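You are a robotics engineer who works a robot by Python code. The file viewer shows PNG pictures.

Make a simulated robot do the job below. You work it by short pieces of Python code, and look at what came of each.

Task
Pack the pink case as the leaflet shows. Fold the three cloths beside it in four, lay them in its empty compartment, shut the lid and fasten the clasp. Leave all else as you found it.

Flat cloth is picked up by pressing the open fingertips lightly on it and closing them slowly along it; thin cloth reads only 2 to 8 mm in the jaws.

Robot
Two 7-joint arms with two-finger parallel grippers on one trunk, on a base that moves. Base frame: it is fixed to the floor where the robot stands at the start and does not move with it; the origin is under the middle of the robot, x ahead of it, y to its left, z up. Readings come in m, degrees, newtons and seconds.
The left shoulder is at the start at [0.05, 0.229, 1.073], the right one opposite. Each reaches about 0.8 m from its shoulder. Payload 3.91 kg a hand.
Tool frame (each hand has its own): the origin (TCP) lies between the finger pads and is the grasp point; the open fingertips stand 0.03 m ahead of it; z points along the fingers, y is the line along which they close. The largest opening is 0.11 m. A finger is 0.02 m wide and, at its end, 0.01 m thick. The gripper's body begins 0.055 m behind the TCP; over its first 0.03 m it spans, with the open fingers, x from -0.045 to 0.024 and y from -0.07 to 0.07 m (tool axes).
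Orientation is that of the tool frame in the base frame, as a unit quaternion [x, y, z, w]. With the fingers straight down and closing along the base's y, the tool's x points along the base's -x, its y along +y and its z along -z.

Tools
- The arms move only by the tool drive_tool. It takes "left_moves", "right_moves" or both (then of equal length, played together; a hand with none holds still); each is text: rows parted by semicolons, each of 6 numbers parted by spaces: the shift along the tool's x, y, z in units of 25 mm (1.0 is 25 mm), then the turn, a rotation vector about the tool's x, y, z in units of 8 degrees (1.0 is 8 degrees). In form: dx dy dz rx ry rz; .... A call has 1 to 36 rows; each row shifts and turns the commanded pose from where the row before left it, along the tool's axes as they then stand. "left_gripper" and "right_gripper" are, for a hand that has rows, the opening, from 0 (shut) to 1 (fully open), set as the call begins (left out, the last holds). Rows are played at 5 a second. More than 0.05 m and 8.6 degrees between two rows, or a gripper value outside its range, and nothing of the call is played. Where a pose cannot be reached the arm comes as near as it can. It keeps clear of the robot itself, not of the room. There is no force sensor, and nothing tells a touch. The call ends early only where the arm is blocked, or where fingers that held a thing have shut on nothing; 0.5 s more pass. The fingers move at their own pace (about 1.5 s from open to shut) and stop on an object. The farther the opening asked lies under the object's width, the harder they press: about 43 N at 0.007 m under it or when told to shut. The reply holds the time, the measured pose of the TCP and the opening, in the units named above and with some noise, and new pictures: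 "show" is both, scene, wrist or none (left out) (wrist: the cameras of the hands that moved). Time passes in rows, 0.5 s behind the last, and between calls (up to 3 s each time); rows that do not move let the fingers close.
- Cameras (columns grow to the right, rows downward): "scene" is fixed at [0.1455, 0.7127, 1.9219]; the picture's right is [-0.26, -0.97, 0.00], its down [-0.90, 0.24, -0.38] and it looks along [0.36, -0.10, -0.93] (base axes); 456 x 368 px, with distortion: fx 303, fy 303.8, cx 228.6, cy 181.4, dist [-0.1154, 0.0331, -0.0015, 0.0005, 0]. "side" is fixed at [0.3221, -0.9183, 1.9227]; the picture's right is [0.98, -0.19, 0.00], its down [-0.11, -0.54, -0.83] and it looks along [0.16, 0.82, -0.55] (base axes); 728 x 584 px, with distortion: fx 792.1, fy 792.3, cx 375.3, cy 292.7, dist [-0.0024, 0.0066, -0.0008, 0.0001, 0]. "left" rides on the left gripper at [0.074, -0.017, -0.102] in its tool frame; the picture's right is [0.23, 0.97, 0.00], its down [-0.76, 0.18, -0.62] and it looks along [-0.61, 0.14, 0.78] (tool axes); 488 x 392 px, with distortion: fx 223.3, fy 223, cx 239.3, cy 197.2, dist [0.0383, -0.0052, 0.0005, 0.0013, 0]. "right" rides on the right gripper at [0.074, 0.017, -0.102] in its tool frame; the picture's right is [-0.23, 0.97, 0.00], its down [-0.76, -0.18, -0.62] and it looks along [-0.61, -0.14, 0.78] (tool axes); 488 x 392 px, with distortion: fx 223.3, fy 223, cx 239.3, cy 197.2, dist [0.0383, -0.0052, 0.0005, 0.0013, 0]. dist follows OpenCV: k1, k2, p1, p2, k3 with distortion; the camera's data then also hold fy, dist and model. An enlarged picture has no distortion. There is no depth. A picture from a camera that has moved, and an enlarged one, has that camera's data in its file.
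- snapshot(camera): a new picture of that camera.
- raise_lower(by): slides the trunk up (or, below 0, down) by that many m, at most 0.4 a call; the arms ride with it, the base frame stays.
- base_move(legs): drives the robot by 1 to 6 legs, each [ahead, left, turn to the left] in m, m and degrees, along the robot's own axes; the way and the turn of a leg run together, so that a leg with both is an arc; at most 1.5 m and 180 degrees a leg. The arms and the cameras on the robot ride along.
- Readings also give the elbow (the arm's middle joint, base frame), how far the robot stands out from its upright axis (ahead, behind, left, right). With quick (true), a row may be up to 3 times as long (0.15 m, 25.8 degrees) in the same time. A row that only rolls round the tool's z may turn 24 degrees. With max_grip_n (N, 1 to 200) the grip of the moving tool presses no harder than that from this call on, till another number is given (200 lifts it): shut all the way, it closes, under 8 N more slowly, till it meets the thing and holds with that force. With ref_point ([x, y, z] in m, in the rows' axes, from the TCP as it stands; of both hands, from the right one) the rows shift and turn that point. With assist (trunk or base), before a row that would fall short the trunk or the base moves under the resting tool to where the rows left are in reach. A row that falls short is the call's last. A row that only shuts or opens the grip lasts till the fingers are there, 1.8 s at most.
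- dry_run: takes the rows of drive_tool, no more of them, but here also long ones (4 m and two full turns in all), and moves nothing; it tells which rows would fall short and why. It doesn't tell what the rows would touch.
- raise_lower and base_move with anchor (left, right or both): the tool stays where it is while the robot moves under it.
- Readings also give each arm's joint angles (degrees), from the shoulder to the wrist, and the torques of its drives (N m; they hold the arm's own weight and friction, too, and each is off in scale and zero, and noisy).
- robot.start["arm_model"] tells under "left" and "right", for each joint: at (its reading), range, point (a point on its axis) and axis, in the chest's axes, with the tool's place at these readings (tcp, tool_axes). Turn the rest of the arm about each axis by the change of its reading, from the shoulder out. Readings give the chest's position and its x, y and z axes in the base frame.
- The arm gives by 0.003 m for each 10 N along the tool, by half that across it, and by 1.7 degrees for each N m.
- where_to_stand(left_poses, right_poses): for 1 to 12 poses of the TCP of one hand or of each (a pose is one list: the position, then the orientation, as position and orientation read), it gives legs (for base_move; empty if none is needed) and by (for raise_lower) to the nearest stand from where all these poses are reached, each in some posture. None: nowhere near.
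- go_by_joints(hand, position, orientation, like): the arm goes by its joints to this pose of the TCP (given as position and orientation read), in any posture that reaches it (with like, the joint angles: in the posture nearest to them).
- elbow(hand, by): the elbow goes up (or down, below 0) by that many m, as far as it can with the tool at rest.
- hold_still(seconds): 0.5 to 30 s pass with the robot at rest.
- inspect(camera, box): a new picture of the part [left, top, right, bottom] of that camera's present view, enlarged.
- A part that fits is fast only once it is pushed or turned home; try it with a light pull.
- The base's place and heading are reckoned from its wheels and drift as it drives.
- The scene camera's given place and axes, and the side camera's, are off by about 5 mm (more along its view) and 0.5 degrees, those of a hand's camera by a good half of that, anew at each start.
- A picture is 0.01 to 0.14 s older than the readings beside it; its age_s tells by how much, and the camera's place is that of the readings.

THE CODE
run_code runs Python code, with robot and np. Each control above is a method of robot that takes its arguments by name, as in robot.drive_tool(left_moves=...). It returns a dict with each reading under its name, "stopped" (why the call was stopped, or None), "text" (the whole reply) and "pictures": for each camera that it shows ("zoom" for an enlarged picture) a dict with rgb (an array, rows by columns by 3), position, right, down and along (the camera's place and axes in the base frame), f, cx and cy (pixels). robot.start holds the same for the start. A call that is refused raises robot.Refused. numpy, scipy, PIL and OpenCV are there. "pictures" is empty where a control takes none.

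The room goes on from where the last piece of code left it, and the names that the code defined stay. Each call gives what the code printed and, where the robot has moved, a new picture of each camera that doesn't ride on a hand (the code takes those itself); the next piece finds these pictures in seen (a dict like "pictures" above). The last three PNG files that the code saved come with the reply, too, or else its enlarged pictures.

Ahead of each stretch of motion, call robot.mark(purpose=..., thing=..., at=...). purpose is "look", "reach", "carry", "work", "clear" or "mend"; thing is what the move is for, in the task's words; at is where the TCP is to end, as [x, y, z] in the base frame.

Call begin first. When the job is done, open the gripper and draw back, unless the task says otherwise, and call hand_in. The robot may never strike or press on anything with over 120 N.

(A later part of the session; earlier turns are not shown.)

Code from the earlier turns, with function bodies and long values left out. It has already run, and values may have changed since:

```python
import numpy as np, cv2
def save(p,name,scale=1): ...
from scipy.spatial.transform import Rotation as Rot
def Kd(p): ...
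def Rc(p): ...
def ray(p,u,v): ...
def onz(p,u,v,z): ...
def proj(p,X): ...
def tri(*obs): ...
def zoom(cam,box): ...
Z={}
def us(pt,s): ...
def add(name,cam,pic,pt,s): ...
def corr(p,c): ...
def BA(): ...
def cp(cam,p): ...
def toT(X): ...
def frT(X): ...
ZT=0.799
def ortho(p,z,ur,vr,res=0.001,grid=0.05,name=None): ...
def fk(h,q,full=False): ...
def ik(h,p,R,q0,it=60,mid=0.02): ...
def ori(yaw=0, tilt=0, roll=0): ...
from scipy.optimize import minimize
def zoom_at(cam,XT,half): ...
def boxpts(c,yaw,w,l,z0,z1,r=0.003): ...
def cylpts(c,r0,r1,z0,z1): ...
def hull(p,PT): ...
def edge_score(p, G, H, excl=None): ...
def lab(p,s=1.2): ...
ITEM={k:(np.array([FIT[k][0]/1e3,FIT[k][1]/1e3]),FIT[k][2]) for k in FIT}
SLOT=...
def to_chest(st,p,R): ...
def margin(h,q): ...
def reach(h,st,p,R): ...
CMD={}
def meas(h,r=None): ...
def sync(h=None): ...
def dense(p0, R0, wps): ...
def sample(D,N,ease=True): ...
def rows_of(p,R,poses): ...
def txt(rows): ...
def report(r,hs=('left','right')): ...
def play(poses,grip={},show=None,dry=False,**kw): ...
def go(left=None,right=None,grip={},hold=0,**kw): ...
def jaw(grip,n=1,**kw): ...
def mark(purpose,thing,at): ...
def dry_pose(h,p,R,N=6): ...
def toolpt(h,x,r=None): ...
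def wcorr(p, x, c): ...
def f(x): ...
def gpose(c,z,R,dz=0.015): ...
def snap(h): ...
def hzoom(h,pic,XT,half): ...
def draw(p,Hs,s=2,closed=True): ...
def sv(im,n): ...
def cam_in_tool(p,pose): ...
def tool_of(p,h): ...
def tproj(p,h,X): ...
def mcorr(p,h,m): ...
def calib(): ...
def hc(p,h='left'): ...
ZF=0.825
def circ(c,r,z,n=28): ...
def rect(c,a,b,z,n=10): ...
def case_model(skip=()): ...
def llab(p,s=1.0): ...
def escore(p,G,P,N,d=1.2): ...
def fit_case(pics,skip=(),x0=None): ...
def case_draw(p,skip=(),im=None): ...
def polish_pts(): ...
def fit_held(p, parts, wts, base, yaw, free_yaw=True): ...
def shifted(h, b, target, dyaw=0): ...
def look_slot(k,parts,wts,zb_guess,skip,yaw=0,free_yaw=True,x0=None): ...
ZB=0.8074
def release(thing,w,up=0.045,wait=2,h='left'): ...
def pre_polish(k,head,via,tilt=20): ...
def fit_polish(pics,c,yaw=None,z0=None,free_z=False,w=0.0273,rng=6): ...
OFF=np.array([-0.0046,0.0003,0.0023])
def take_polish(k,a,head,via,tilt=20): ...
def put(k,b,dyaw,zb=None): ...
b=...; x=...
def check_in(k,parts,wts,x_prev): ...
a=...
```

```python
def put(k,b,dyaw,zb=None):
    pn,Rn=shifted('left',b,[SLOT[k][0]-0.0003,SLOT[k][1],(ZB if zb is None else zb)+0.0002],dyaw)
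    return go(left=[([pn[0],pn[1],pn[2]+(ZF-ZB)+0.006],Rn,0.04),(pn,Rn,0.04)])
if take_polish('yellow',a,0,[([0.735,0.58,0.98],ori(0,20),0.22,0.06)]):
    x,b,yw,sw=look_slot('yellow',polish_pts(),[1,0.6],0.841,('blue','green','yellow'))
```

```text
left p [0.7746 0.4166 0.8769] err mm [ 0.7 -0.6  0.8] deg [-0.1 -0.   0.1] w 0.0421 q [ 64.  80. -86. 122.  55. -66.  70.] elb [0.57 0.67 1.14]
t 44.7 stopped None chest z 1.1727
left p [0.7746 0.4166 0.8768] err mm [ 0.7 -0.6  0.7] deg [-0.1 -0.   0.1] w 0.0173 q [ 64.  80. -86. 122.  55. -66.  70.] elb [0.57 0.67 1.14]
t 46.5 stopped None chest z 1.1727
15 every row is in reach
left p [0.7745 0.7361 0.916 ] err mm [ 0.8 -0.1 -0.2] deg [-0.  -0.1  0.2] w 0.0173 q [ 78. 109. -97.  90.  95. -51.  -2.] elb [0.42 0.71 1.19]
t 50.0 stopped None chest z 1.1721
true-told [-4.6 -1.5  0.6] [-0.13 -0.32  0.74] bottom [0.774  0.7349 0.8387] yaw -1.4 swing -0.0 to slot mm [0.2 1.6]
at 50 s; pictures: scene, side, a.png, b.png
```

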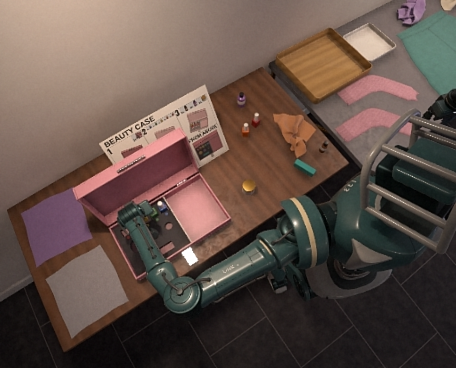

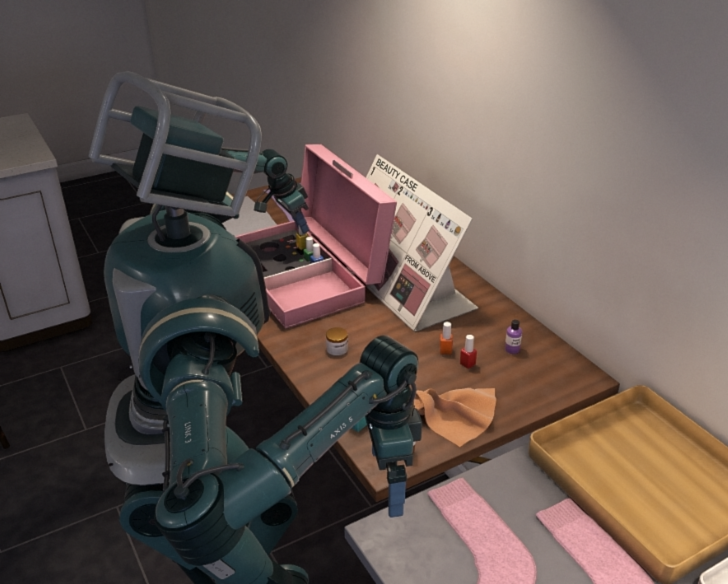

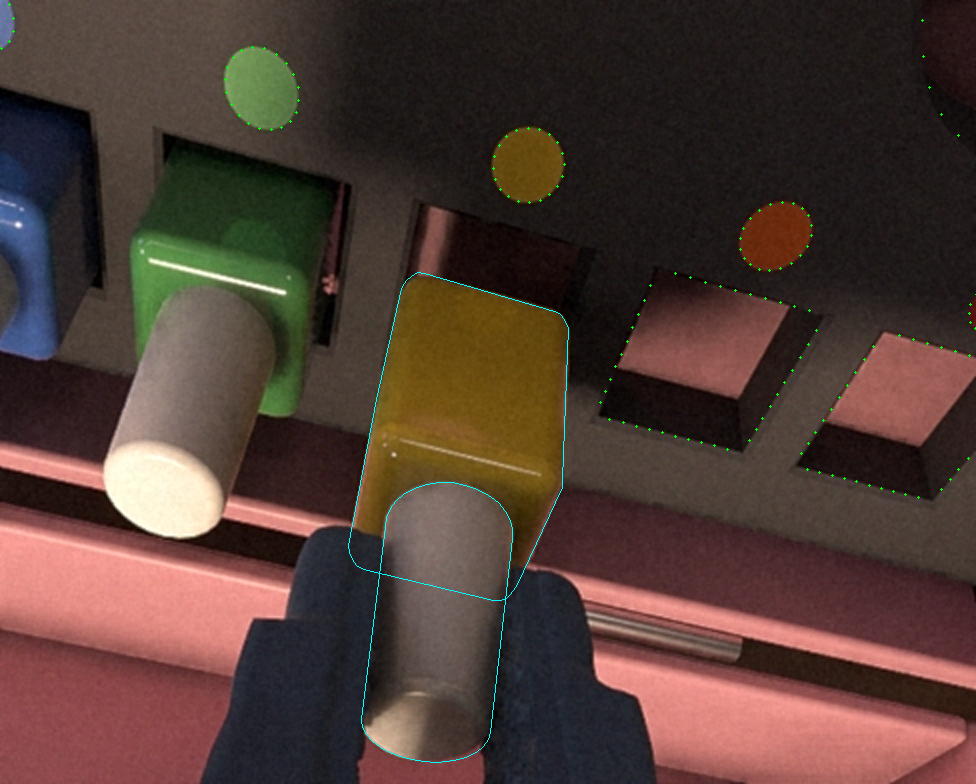

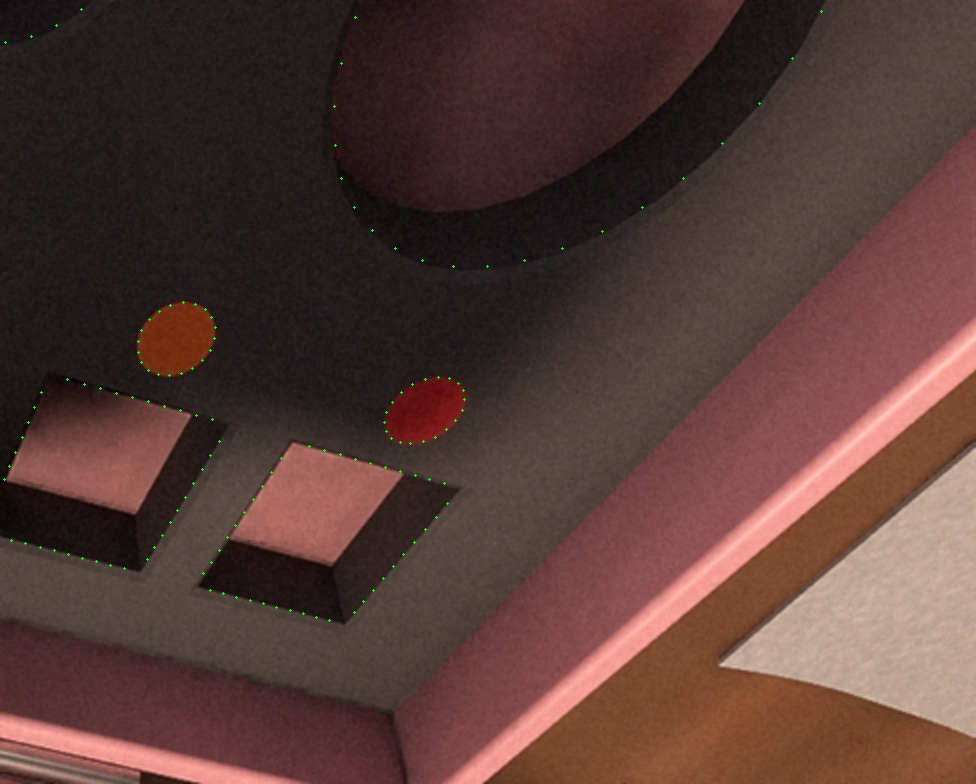

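```python
put('yellow',b,1.0)
if check_in('yellow',polish_pts(),[1,0.6],x):
    release('yellow nail polish',0.028)
    a=pre_polish('orange',ITEM['orange'][1],[([0.745,0.66,0.955],ori(-3,20),0.2,0.04),([0.765,0.36,0.965],ori(-22,20),0.23,0.09)])
```

```text
left p [0.7746 0.7373 0.8854] err mm [ 1.  -0.5  0.3] deg [-0.1 -0.2  0.1] w 0.0173 q [  78.  107. -103.   88.   95.  -46.   -1.] elb [0.43 0.71 1.18]
t 51.4 stopped None chest z 1.172
in? [0.7753 0.7362 0.8075] -0.6 -0.2 [-1.1  0.3]
left p [0.7659 0.7375 0.929 ] err mm [-0.  -0.3  0.3] deg [ 0.  -0.2  0.1] w 0.0283 q [ 78. 111. -95.  92.  94. -54.  -0.] elb [0.41 0.71 1.19]
t 52.8 stopped None chest z 1.172
15 every row is in reach
left p [0.8611 0.2108 0.9194] err mm [ 0.8 -0.8  1. ] deg [ 0.2 -0.2 -0. ] w 0.0423 q [ 78.  45. -86.  96.  68. -70.  40.] elb [0.69 0.52 1.12]
t 56.2 stopped None chest z 1.1714
seen (array([0.8776, 0.1985]), np.float64(-33.58061869840171), np.float64(0.7979808445744964), np.float64(5.800887584686279)) diff mm [-0.0036 -2.0106]
at 56 s; pictures: scene, side, c.png, b.png, a.png
```

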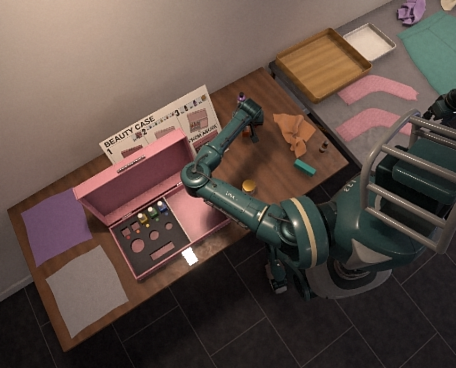

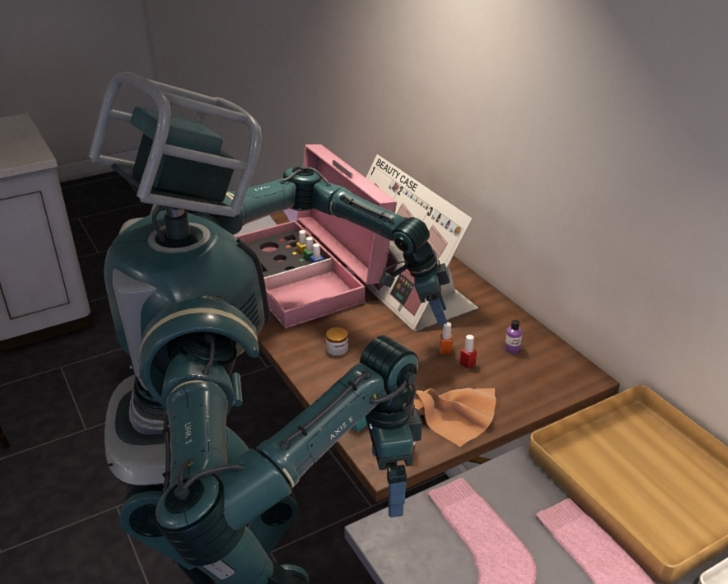

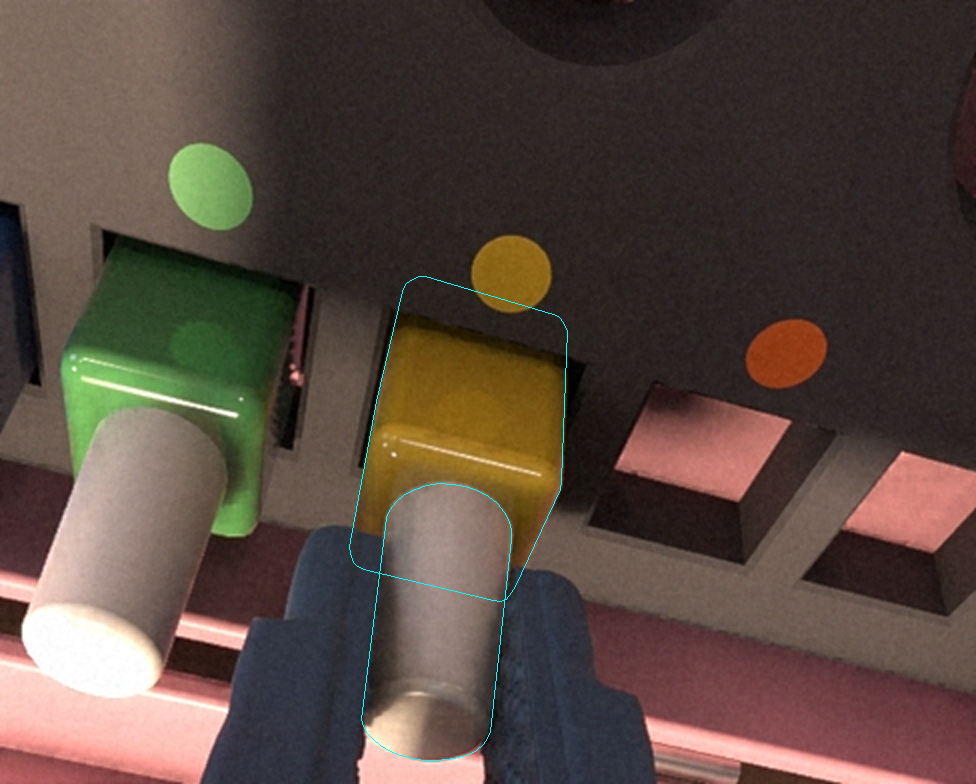

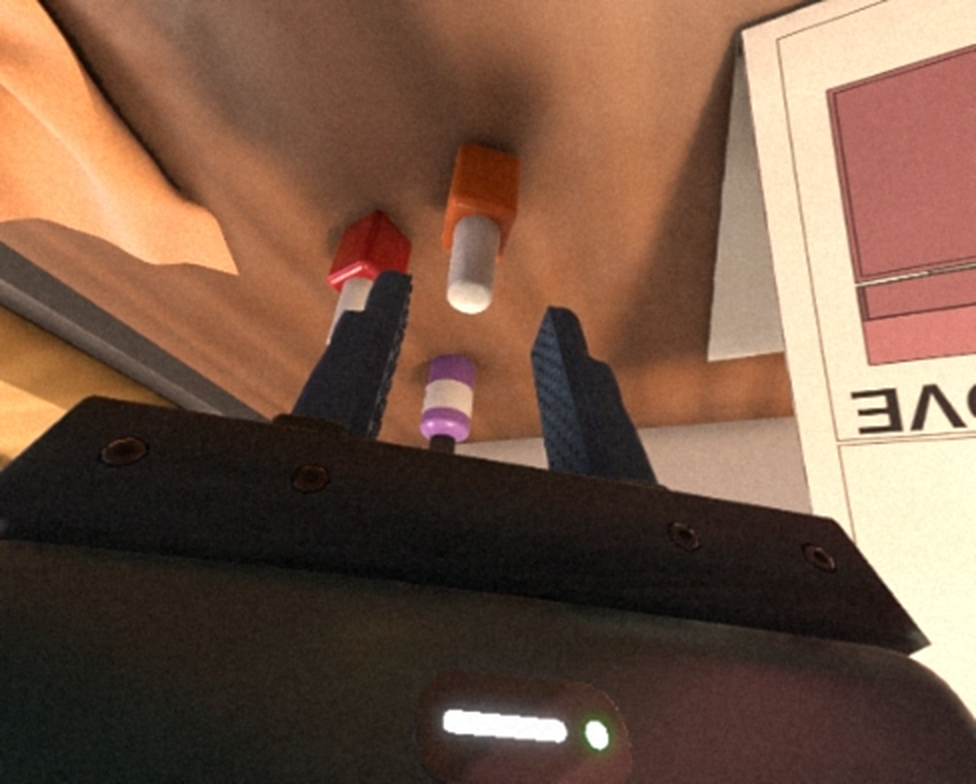

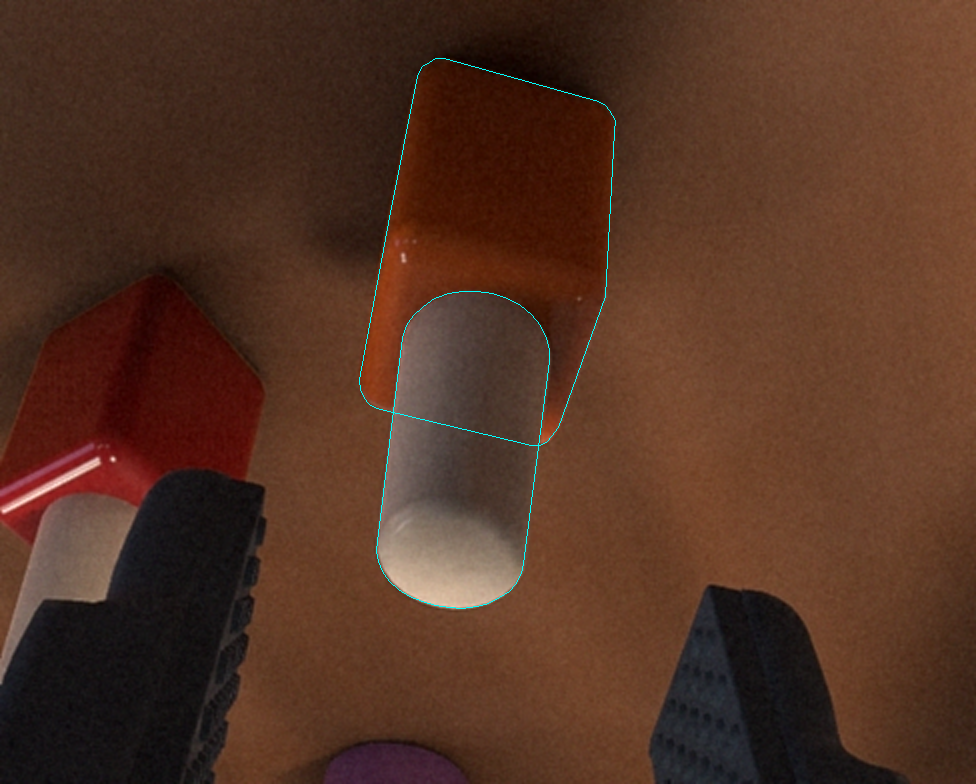

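```python
OFF=np.array([-0.0046,-0.0012,0.001])
if take_polish('orange',a,-33,[([0.755,0.35,0.975],ori(-22,20),0.23,0.08),([0.72,0.62,0.98],ori(-6,20),0.23,0.07)]):
    x,b,yw,sw=look_slot('orange',polish_pts(),[1,0.6],0.841,('blue','green','yellow','orange'))
```

```text
left p [0.8734 0.201  0.8773] err mm [ 0.1 -0.3  1.2] deg [ 0.1 -0.3  0.1] w 0.0423 q [ 75.  41. -89.  89.  66. -65.  38.] elb [0.69 0.5  1.11]
t 57.6 stopped None chest z 1.1712
left p [0.8733 0.2011 0.8773] err mm [-0.  -0.3  1.2] deg [-0.2 -0.1  0. ] w 0.0173 q [ 75.  41. -89.  89.  66. -65.  38.] elb [0.69 0.5  1.11]
t 59.8 stopped None chest z 1.1712
21 every row is in reach
left p [0.7749 0.7793 0.9174] err mm [ 1.2  0.3 -0.1] deg [-0.1 -0.1 -0.1] w 0.017 q [ 82. 108. -99.  80. 100. -54. -12.] elb [0.43 0.71 1.18]
t 64.5 stopped None chest z 1.1707
true-told [-4.6 -1.5  0.5] [-0.44 -0.33  0.53] bottom [0.7749 0.7776 0.8392] yaw -1.5 swing -0.5 to slot mm [-0.7  0.2]
at 64 s; pictures: scene, side, a.png, b.png
```

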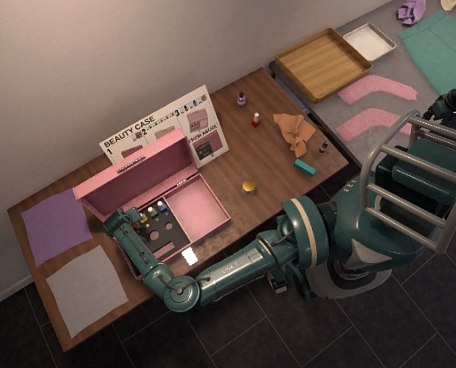

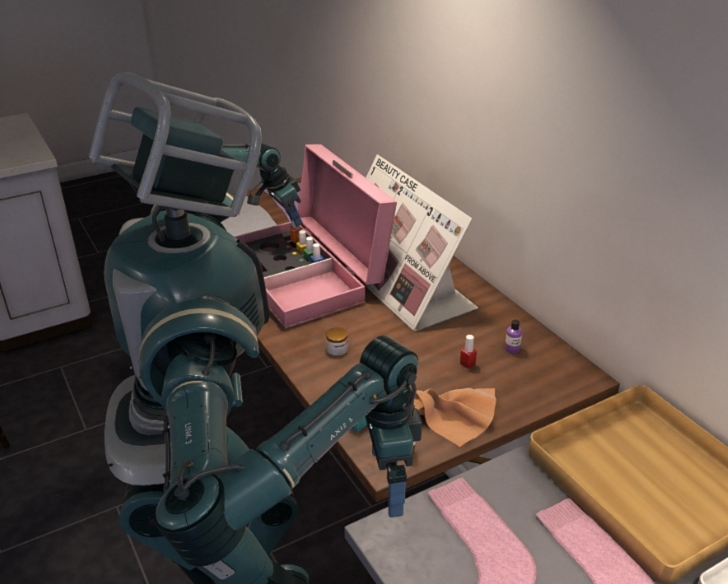

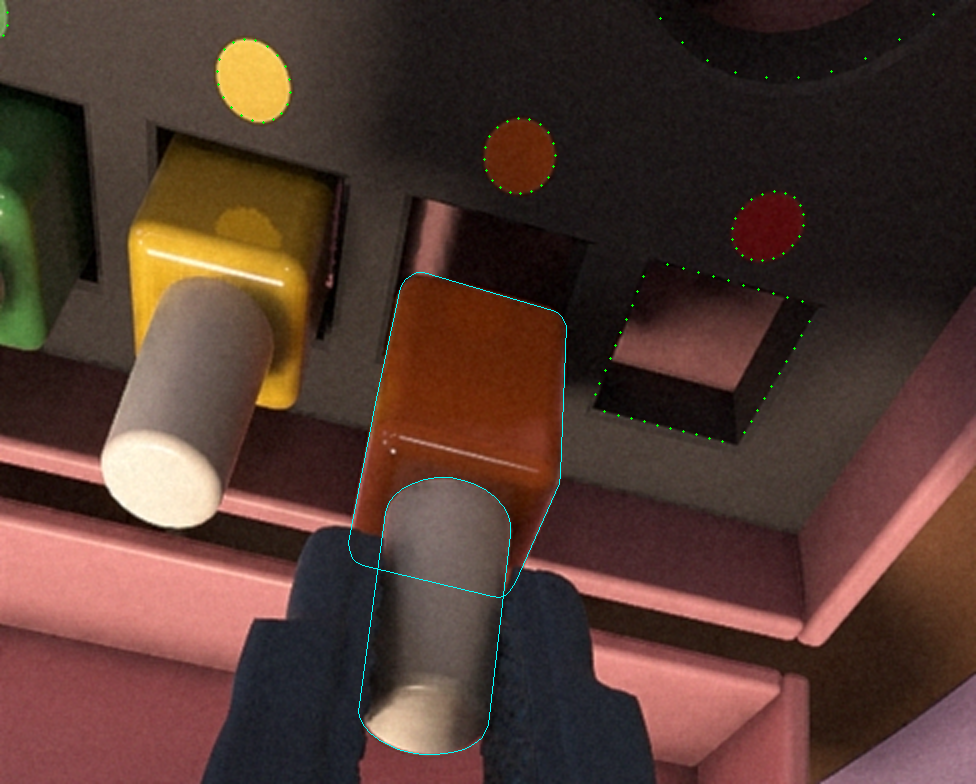

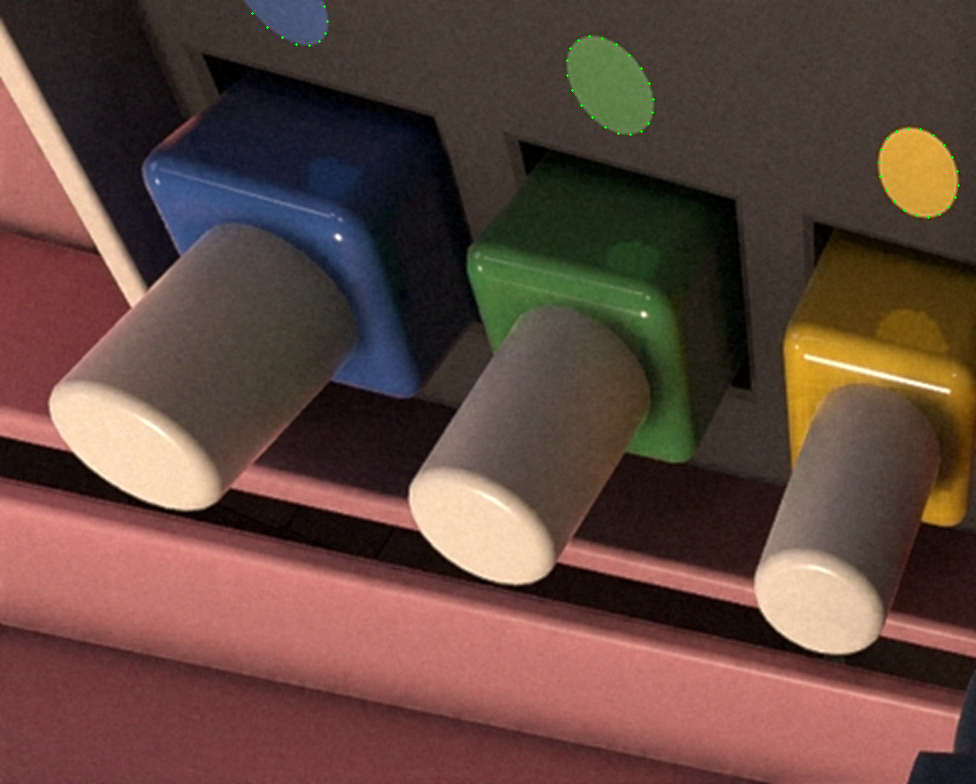

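```python
put('orange',b,1.2)
if check_in('orange',polish_pts(),[1,0.6],x):
    release('orange nail polish',0.028)
    a=pre_polish('red',ITEM['red'][1],[([0.74,0.70,0.955],ori(0,20),0.2,0.04),([0.76,0.32,0.965],ori(8,20),0.23,0.09)])
```

```text
left p [0.774  0.7791 0.8875] err mm [ 1.4 -0.1  1.6] deg [ 0.1 -0.1 -0.2] w 0.017 q [  81.  106. -104.   79.  102.  -48.  -12.] elb [0.44 0.71 1.18]
t 65.7 stopped None chest z 1.1708
in? [0.7756 0.7775 0.8078] -0.9 -0.6 [-1.4  0.3]
left p [0.7655 0.7796 0.9293] err mm [ 0.5  0.5 -0.3] deg [-0.   0.  -0.1] w 0.0281 q [ 80. 110. -96.  83.  99. -55. -10.] elb [0.42 0.71 1.18]
t 67.3 stopped None chest z 1.1707
18 every row is in reach
left p [0.8735 0.1308 0.9194] err mm [ 0.3 -0.4  1. ] deg [-0.  -0.1 -0.3] w 0.0421 q [ 80.  22. -88.  77.  61. -85.  88.] elb [0.71 0.4  1.12]
t 71.2 stopped None chest z 1.1709
seen (array([0.8939, 0.1328]), np.float64(12.199305015811296), np.float64(0.7976670142326515), np.float64(6.176826477050781)) diff mm [ 0.6772 -2.8605]
at 71 s; pictures: scene, side, c.png, b.png, a.png
```

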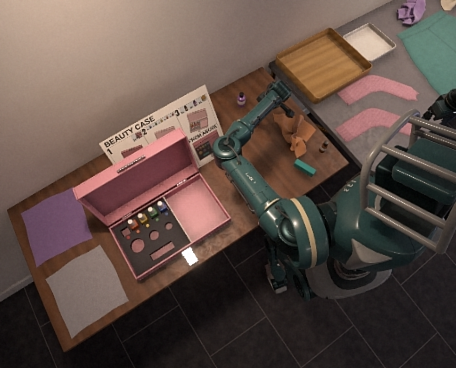

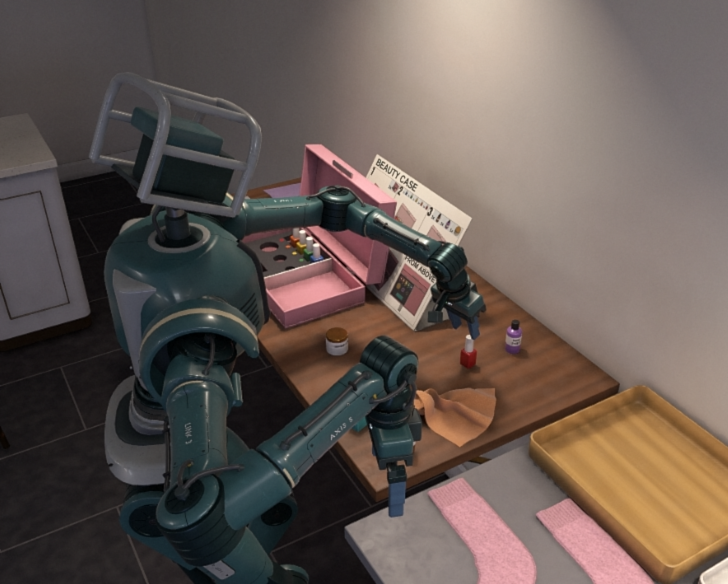

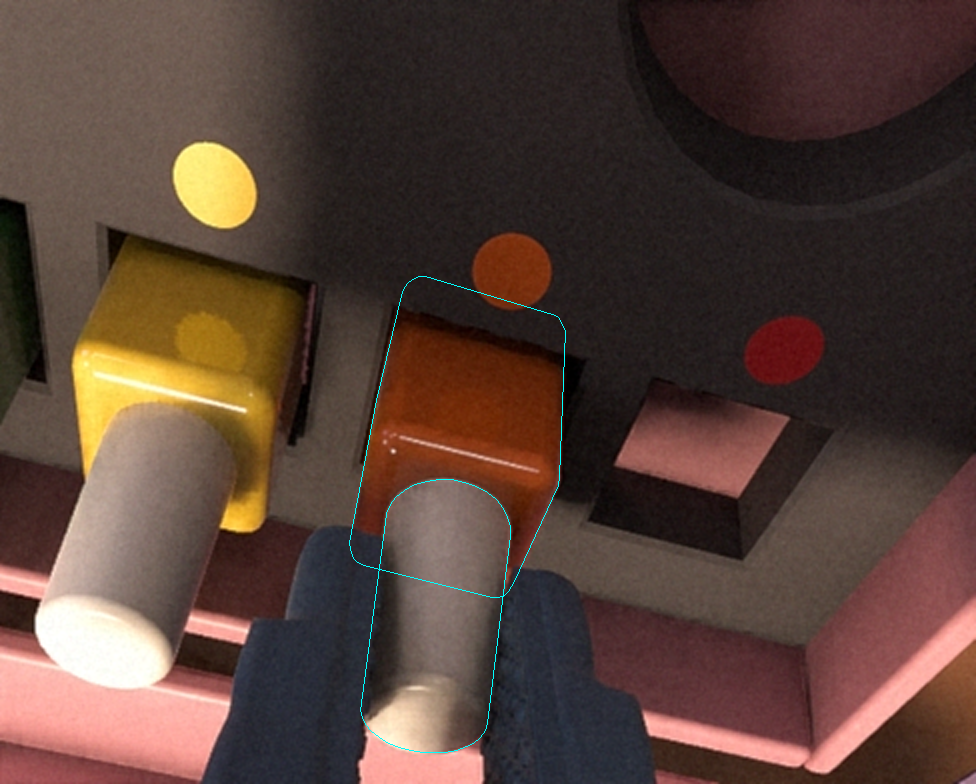

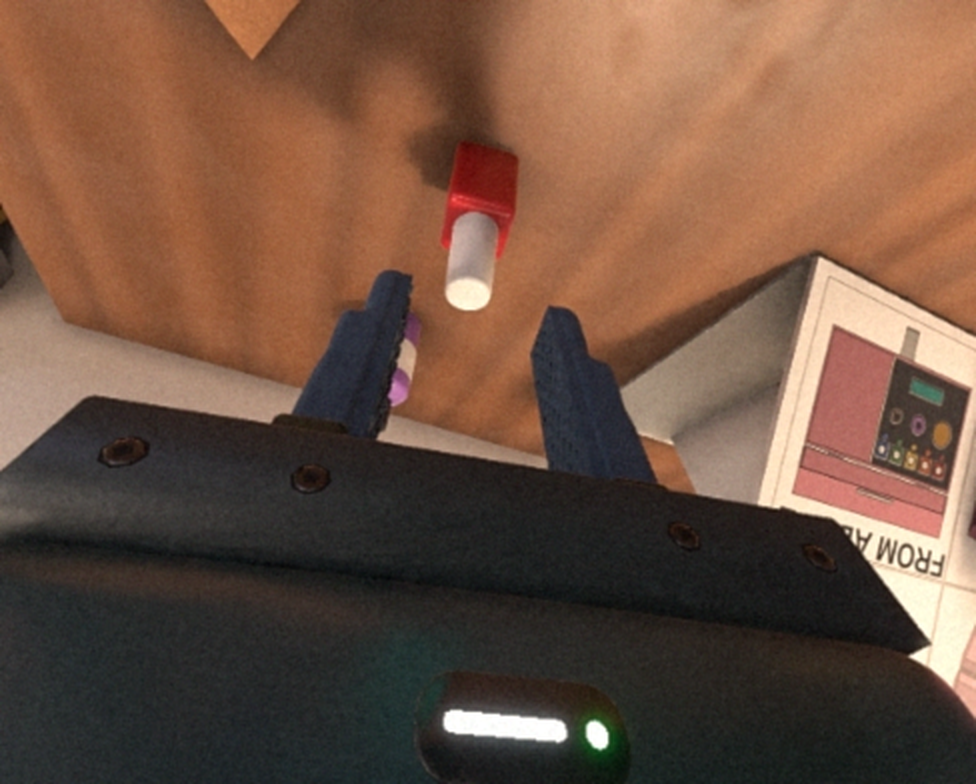

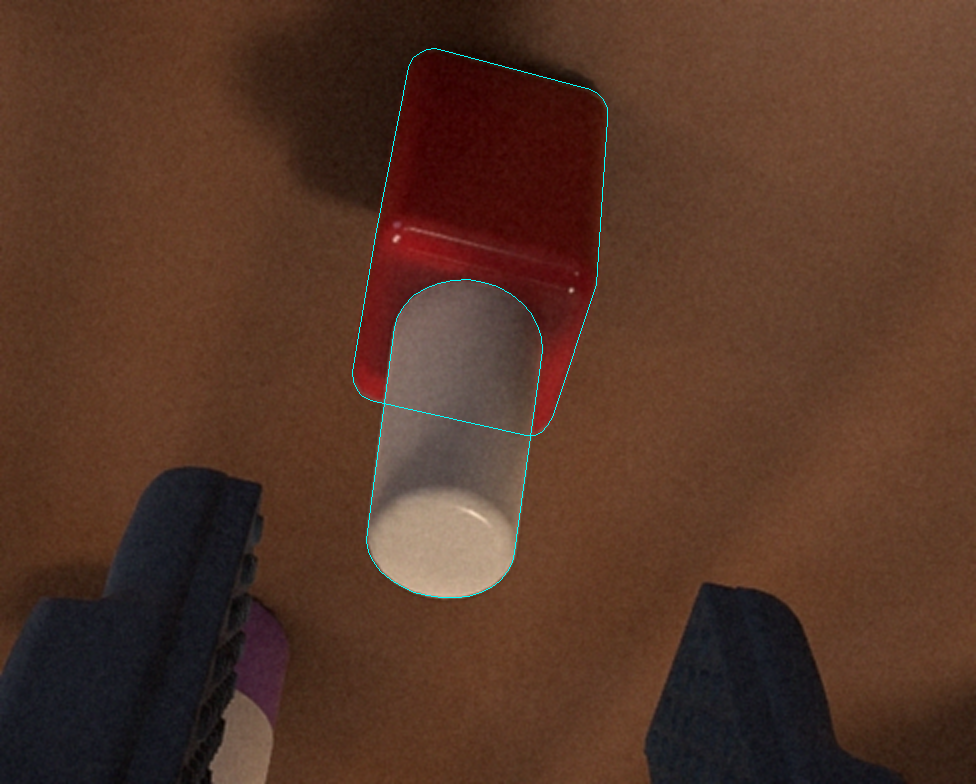

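```python
OFF=np.array([-0.004,-0.0016,0.0005])
if take_polish('red',a,12,[([0.75,0.32,0.975],ori(8,20),0.23,0.08),([0.715,0.66,0.98],ori(2,20),0.23,0.07)]):
    x,b,yw,sw=look_slot('red',polish_pts(),[1,0.6],0.841,('blue','green','yellow','orange','red'))
```

```text
left p [0.8888 0.1311 0.8772] err mm [-0.1 -0.6  1.1] deg [-0.1 -0.1 -0.2] w 0.0421 q [ 77.  20. -90.  70.  60. -79.  85.] elb [0.71 0.39 1.1 ]
t 72.4 stopped None chest z 1.1717
left p [0.8891 0.1316 0.8772] err mm [ 0.2 -0.1  1.1] deg [-0.1 -0.1 -0.2] w 0.0173 q [ 77.  20. -90.  70.  60. -79.  85.] elb [0.71 0.39 1.1 ]
t 74.2 stopped None chest z 1.1717
24 every row is in reach
left p [0.7745 0.8206 0.918 ] err mm [ 1.4 -0.3  0. ] deg [-0.1  0.1 -0.1] w 0.0173 q [  85.  106. -103.   69.  105.  -56.  -22.] elb [0.44 0.71 1.17]
t 79.4 stopped None chest z 1.1741
true-told [-3.8 -1.8  0.5] [-0.37  0.11  0.6 ] bottom [0.7738 0.8185 0.8395] yaw -1.4 swing -0.1 to slot mm [0.4 0.7]
at 79 s; pictures: scene, side, a.png, b.png
```

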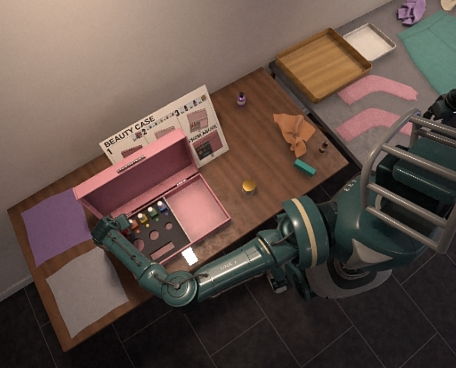

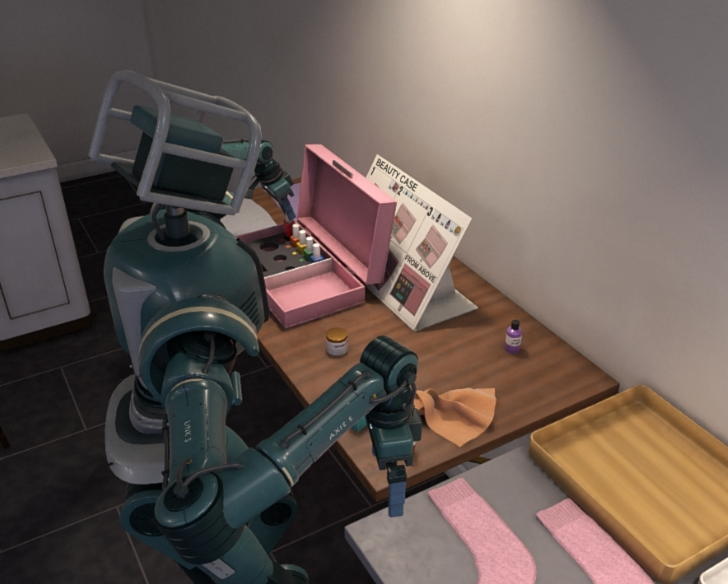

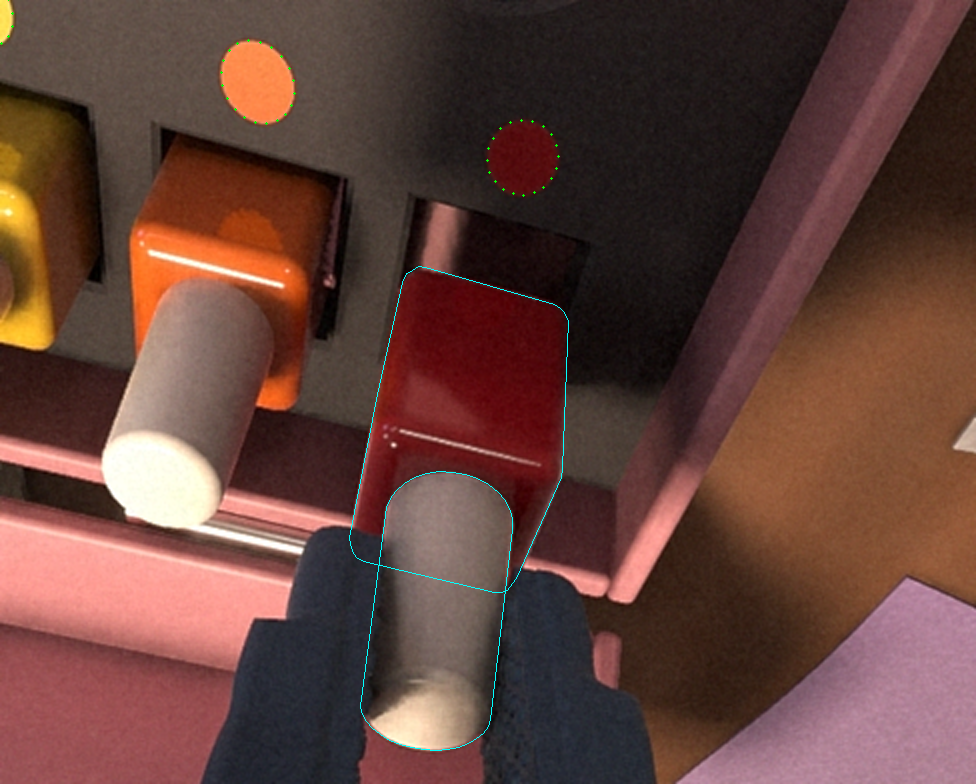

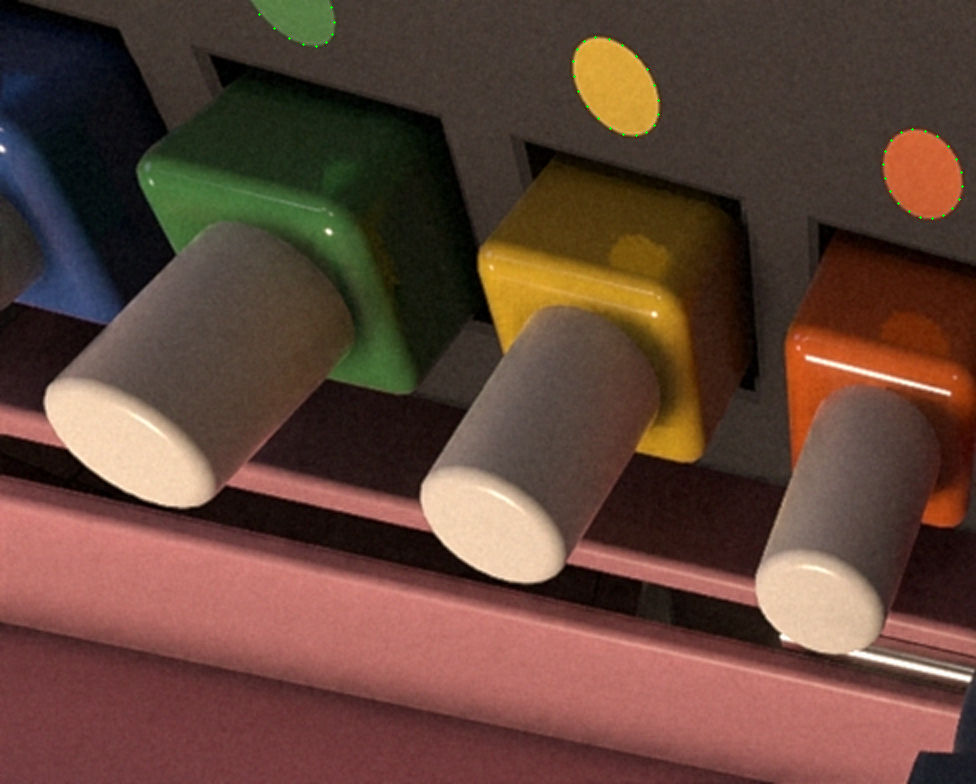

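```python
put('red',b,1.1)
print(check_in('red',polish_pts(),[1,0.6],x))
def round_parts(s):
    r,hb,rc,ht=s  # body radius, shoulder height, cap radius, top
    return [np.vstack([cylpts((0,0),r-0.0015,r,0,0.002),cylpts((0,0),r,max(rc,r*0.6),hb,hb+0.006)]),cylpts((0,0),rc,rc,ht-0.0175,ht)]
SH={};tiles=[]
def fit_shape(k,mk,s0,pics,c):
    G=[lab(p) for p in pics]
    def f(x): return -sum(edge_score(p,g,hull(p,P+[x[0]/1e3,x[1]/1e3,ZT])) for p,g in zip(pics,G) for P in mk(x[2:]/1e3))
    x0=np.r_[c,s0]*1e3
    for it in range(3): x0=minimize(f,x0,method='Nelder-Mead',options=dict(initial_simplex=np.vstack([x0,x0+np.eye(len(x0))*0.8]),maxfev=500,xatol=0.03,fatol=1e-4)).x
    print(k,x0);col=[]
    for p in pics:
        Hs=[hull(p,P+[x0[0]/1e3,x0[1]/1e3,ZT]) for P in mk(x0[2:]/1e3)];im=draw(p,Hs);m=(np.vstack(Hs).mean(0))*2;col.append(cv2.getRectSubPix(im,(380,480),(float(m[0]),float(m[1]))))
    tiles.append(np.vstack(col));SH[k]=x0[2:]/1e3;return x0[:2]/1e3
def jar_parts(s): return [cylpts((0,0),s[0],s[0],0,s[1]),cylpts((0,0),s[2],s[2],s[1],s[3])]
c=fit_shape('brown',round_parts,[0.0118,0.046,0.0085,0.0695],[cp('side',Z['si_r']),cp('scene',Z['sc_fr'])],ITEM['brown'][0]);ITEM['brown']=(c,None)
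for k,mk,s0 in(('purple',round_parts,[0.0162,0.055,0.0085,0.079]),('jar',jar_parts,[0.0235,0.032,0.024,0.0427])):
    c=ITEM[k][0];c=fit_shape(k,mk,s0,[zoom_at('side',[*c,0.835],55),zoom_at('scene',[*c,0.835],35)],c);ITEM[k]=(c,None)
sv(np.hstack(tiles),'a.png')
```

```text
left p [0.7746 0.8215 0.8876] err mm [ 1.4 -0.   1.5] deg [-0.1  0.2 -0.1] w 0.0173 q [  86.  104. -109.   67.  108.  -51.  -23.] elb [0.45 0.71 1.17]
t 80.6 stopped None chest z 1.1712
in? [0.7755 0.8197 0.8083] -0.7 -0.6 [-1.3 -0.5]
True
brown [634.1806 -25.1653  12.2875  47.1687   8.7241  69.2866]
purple [1014.238   127.9455   17.2655   53.8416    8.8332   78.3706]
jar [664.8414 333.7385  24.7244  35.1622  24.7068  44.0602]
at 81 s; pictures: scene, side, c.png, a.png
```

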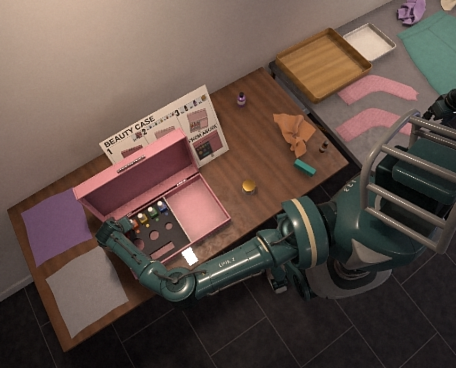

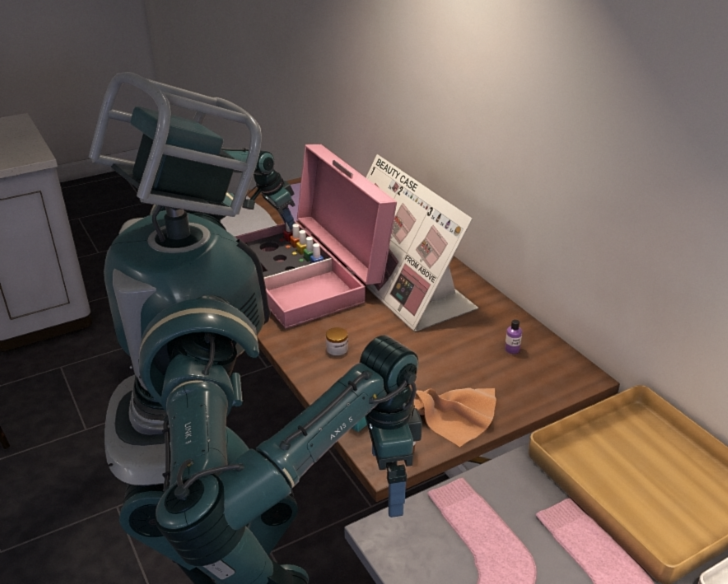

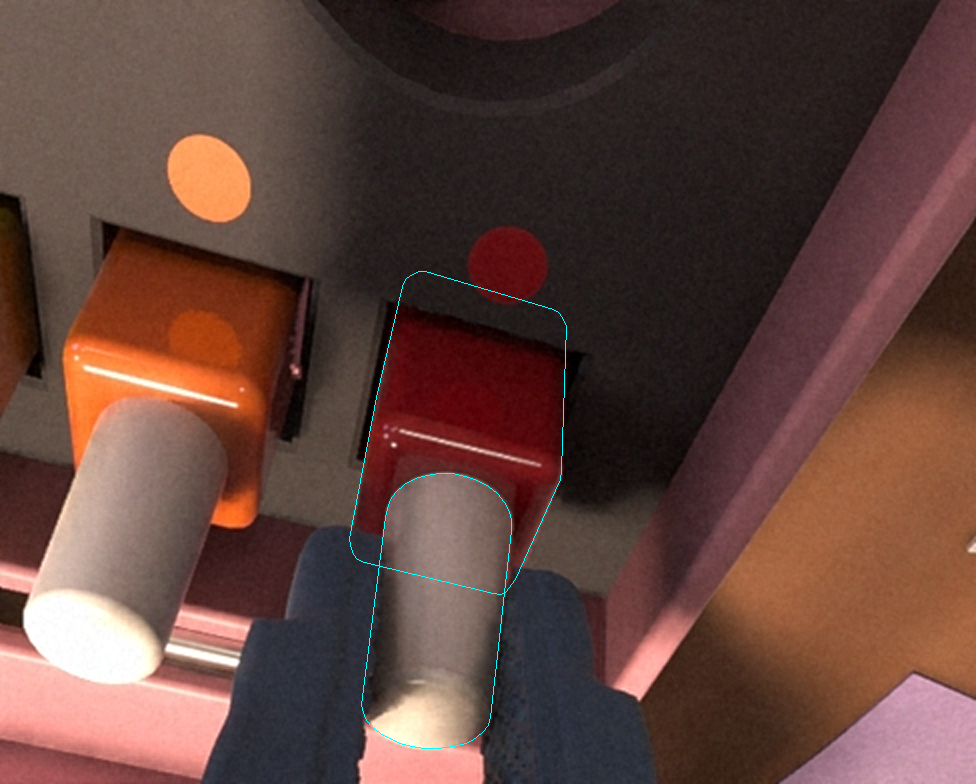

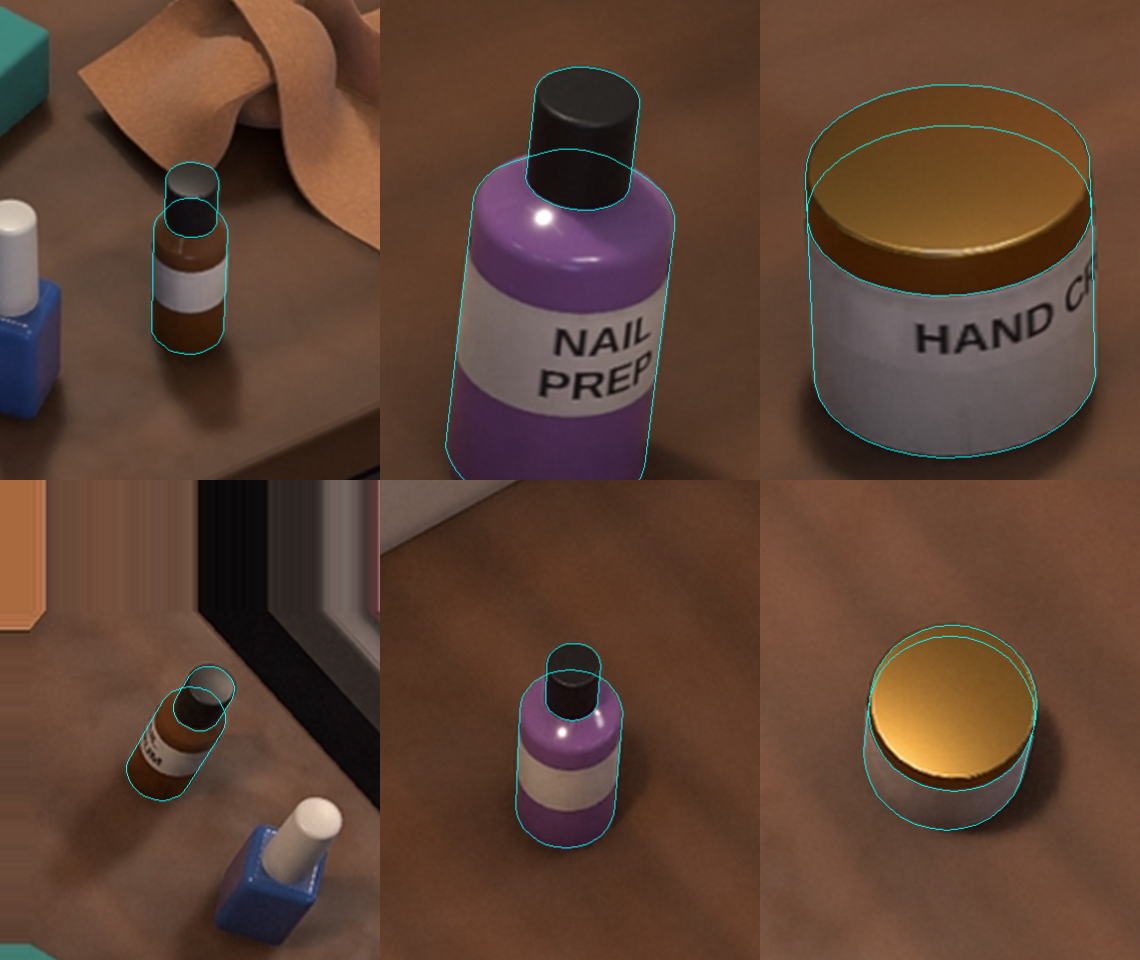

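```python
PARTS={'brown':round_parts(SH['brown']),'purple':round_parts(SH['purple']),'jar':jar_parts([0.0246,0.0352,0.0246,0.044])}
NAME={'brown':'brown serum bottle','purple':'purple nail prep bottle','jar':'hand cream jar','buffer':'teal nail buffer'}
def fit_item(p,parts,c,yaw=None,rng=6):
    G=lab(p)
    def pl_(x,P): return (P if yaw is None else P@Rot.from_euler('z',yaw+x[3],degrees=True).as_matrix().T)+[c[0]+x[0]/1e3,c[1]+x[1]/1e3,ZT+x[2]/1e3]
    def f(x): return -sum(edge_score(p,G,hull(p,pl_(x,P))) for P in parts)+0.02*x[2]**2+(x[3]**2 if yaw is None else 0)
    x0=min([np.array([a,b,0,0.]) for a in np.arange(-rng,rng+.1,1) for b in np.arange(-rng,rng+.1,1)],key=f)
    for it in range(3): x0=minimize(f,x0,method='Nelder-Mead',options=dict(initial_simplex=np.vstack([x0,x0+np.diag([.7,.7,.7,2])]),maxfev=300,xatol=0.03,fatol=1e-4)).x
    return np.array(c)+x0[:2]/1e3,None if yaw is None else yaw+x0[3],ZT+x0[2]/1e3,draw(p,[hull(p,pl_(x0,P)) for P in parts])
def pre_item(k,R,zc,via,w,back=0.055):
    c,yaw=ITEM[k];g=gpose(c,zc,R);pre=g-back*R[:,2];mark('reach',NAME[k],g)
    wp=via+[(pre-0.025*R[:,2],R,0.22,0.03),(pre,R,0.1)]
    r=go(left=wp,dry=True)
    if 'every row' not in r['text']: return
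    go(left=wp,grip={'left':w})
    pl=snap('left');save(pl,'b.png',2);zb=hzoom('left',pl,[*c,0.83],85)
    a=fit_item(hc(zb),PARTS[k],c,yaw);print('seen',a[:3],'diff mm',(a[0]-c)*1e3);sv(a[3],'a.png');return a
release('red nail polish',0.028)
a=pre_item('brown',ori(-45,20),0.845,[([0.725,0.74,0.955],ori(-3,20),0.2,0.04),([0.68,0.28,0.96],ori(-32,20),0.23,0.12)],0.05)
```

```text
left p [0.7656 0.8215 0.9302] err mm [0.1 0.1 0.5] deg [-0.   0.  -0.1] w 0.0283 q [ 84. 108. -99.  72. 103. -58. -20.] elb [0.43 0.71 1.17]
t 82.4 stopped None chest z 1.1711
22 every row is in reach
left p [ 0.617  -0.0079  0.9121] err mm [-0.2  0.4  1.3] deg [ 0.2 -0.1 -0.3] w 0.0501 q [ 78.   5. -94. 103.  58. -82.  74.] elb [0.69 0.31 1.1 ]
t 87.3 stopped None chest z 1.1731
seen (array([ 0.6305, -0.0263]), None, np.float64(0.7996079731841617)) diff mm [-3.6556 -1.1375]
at 87 s; pictures: scene, side, b.png, a.png
```

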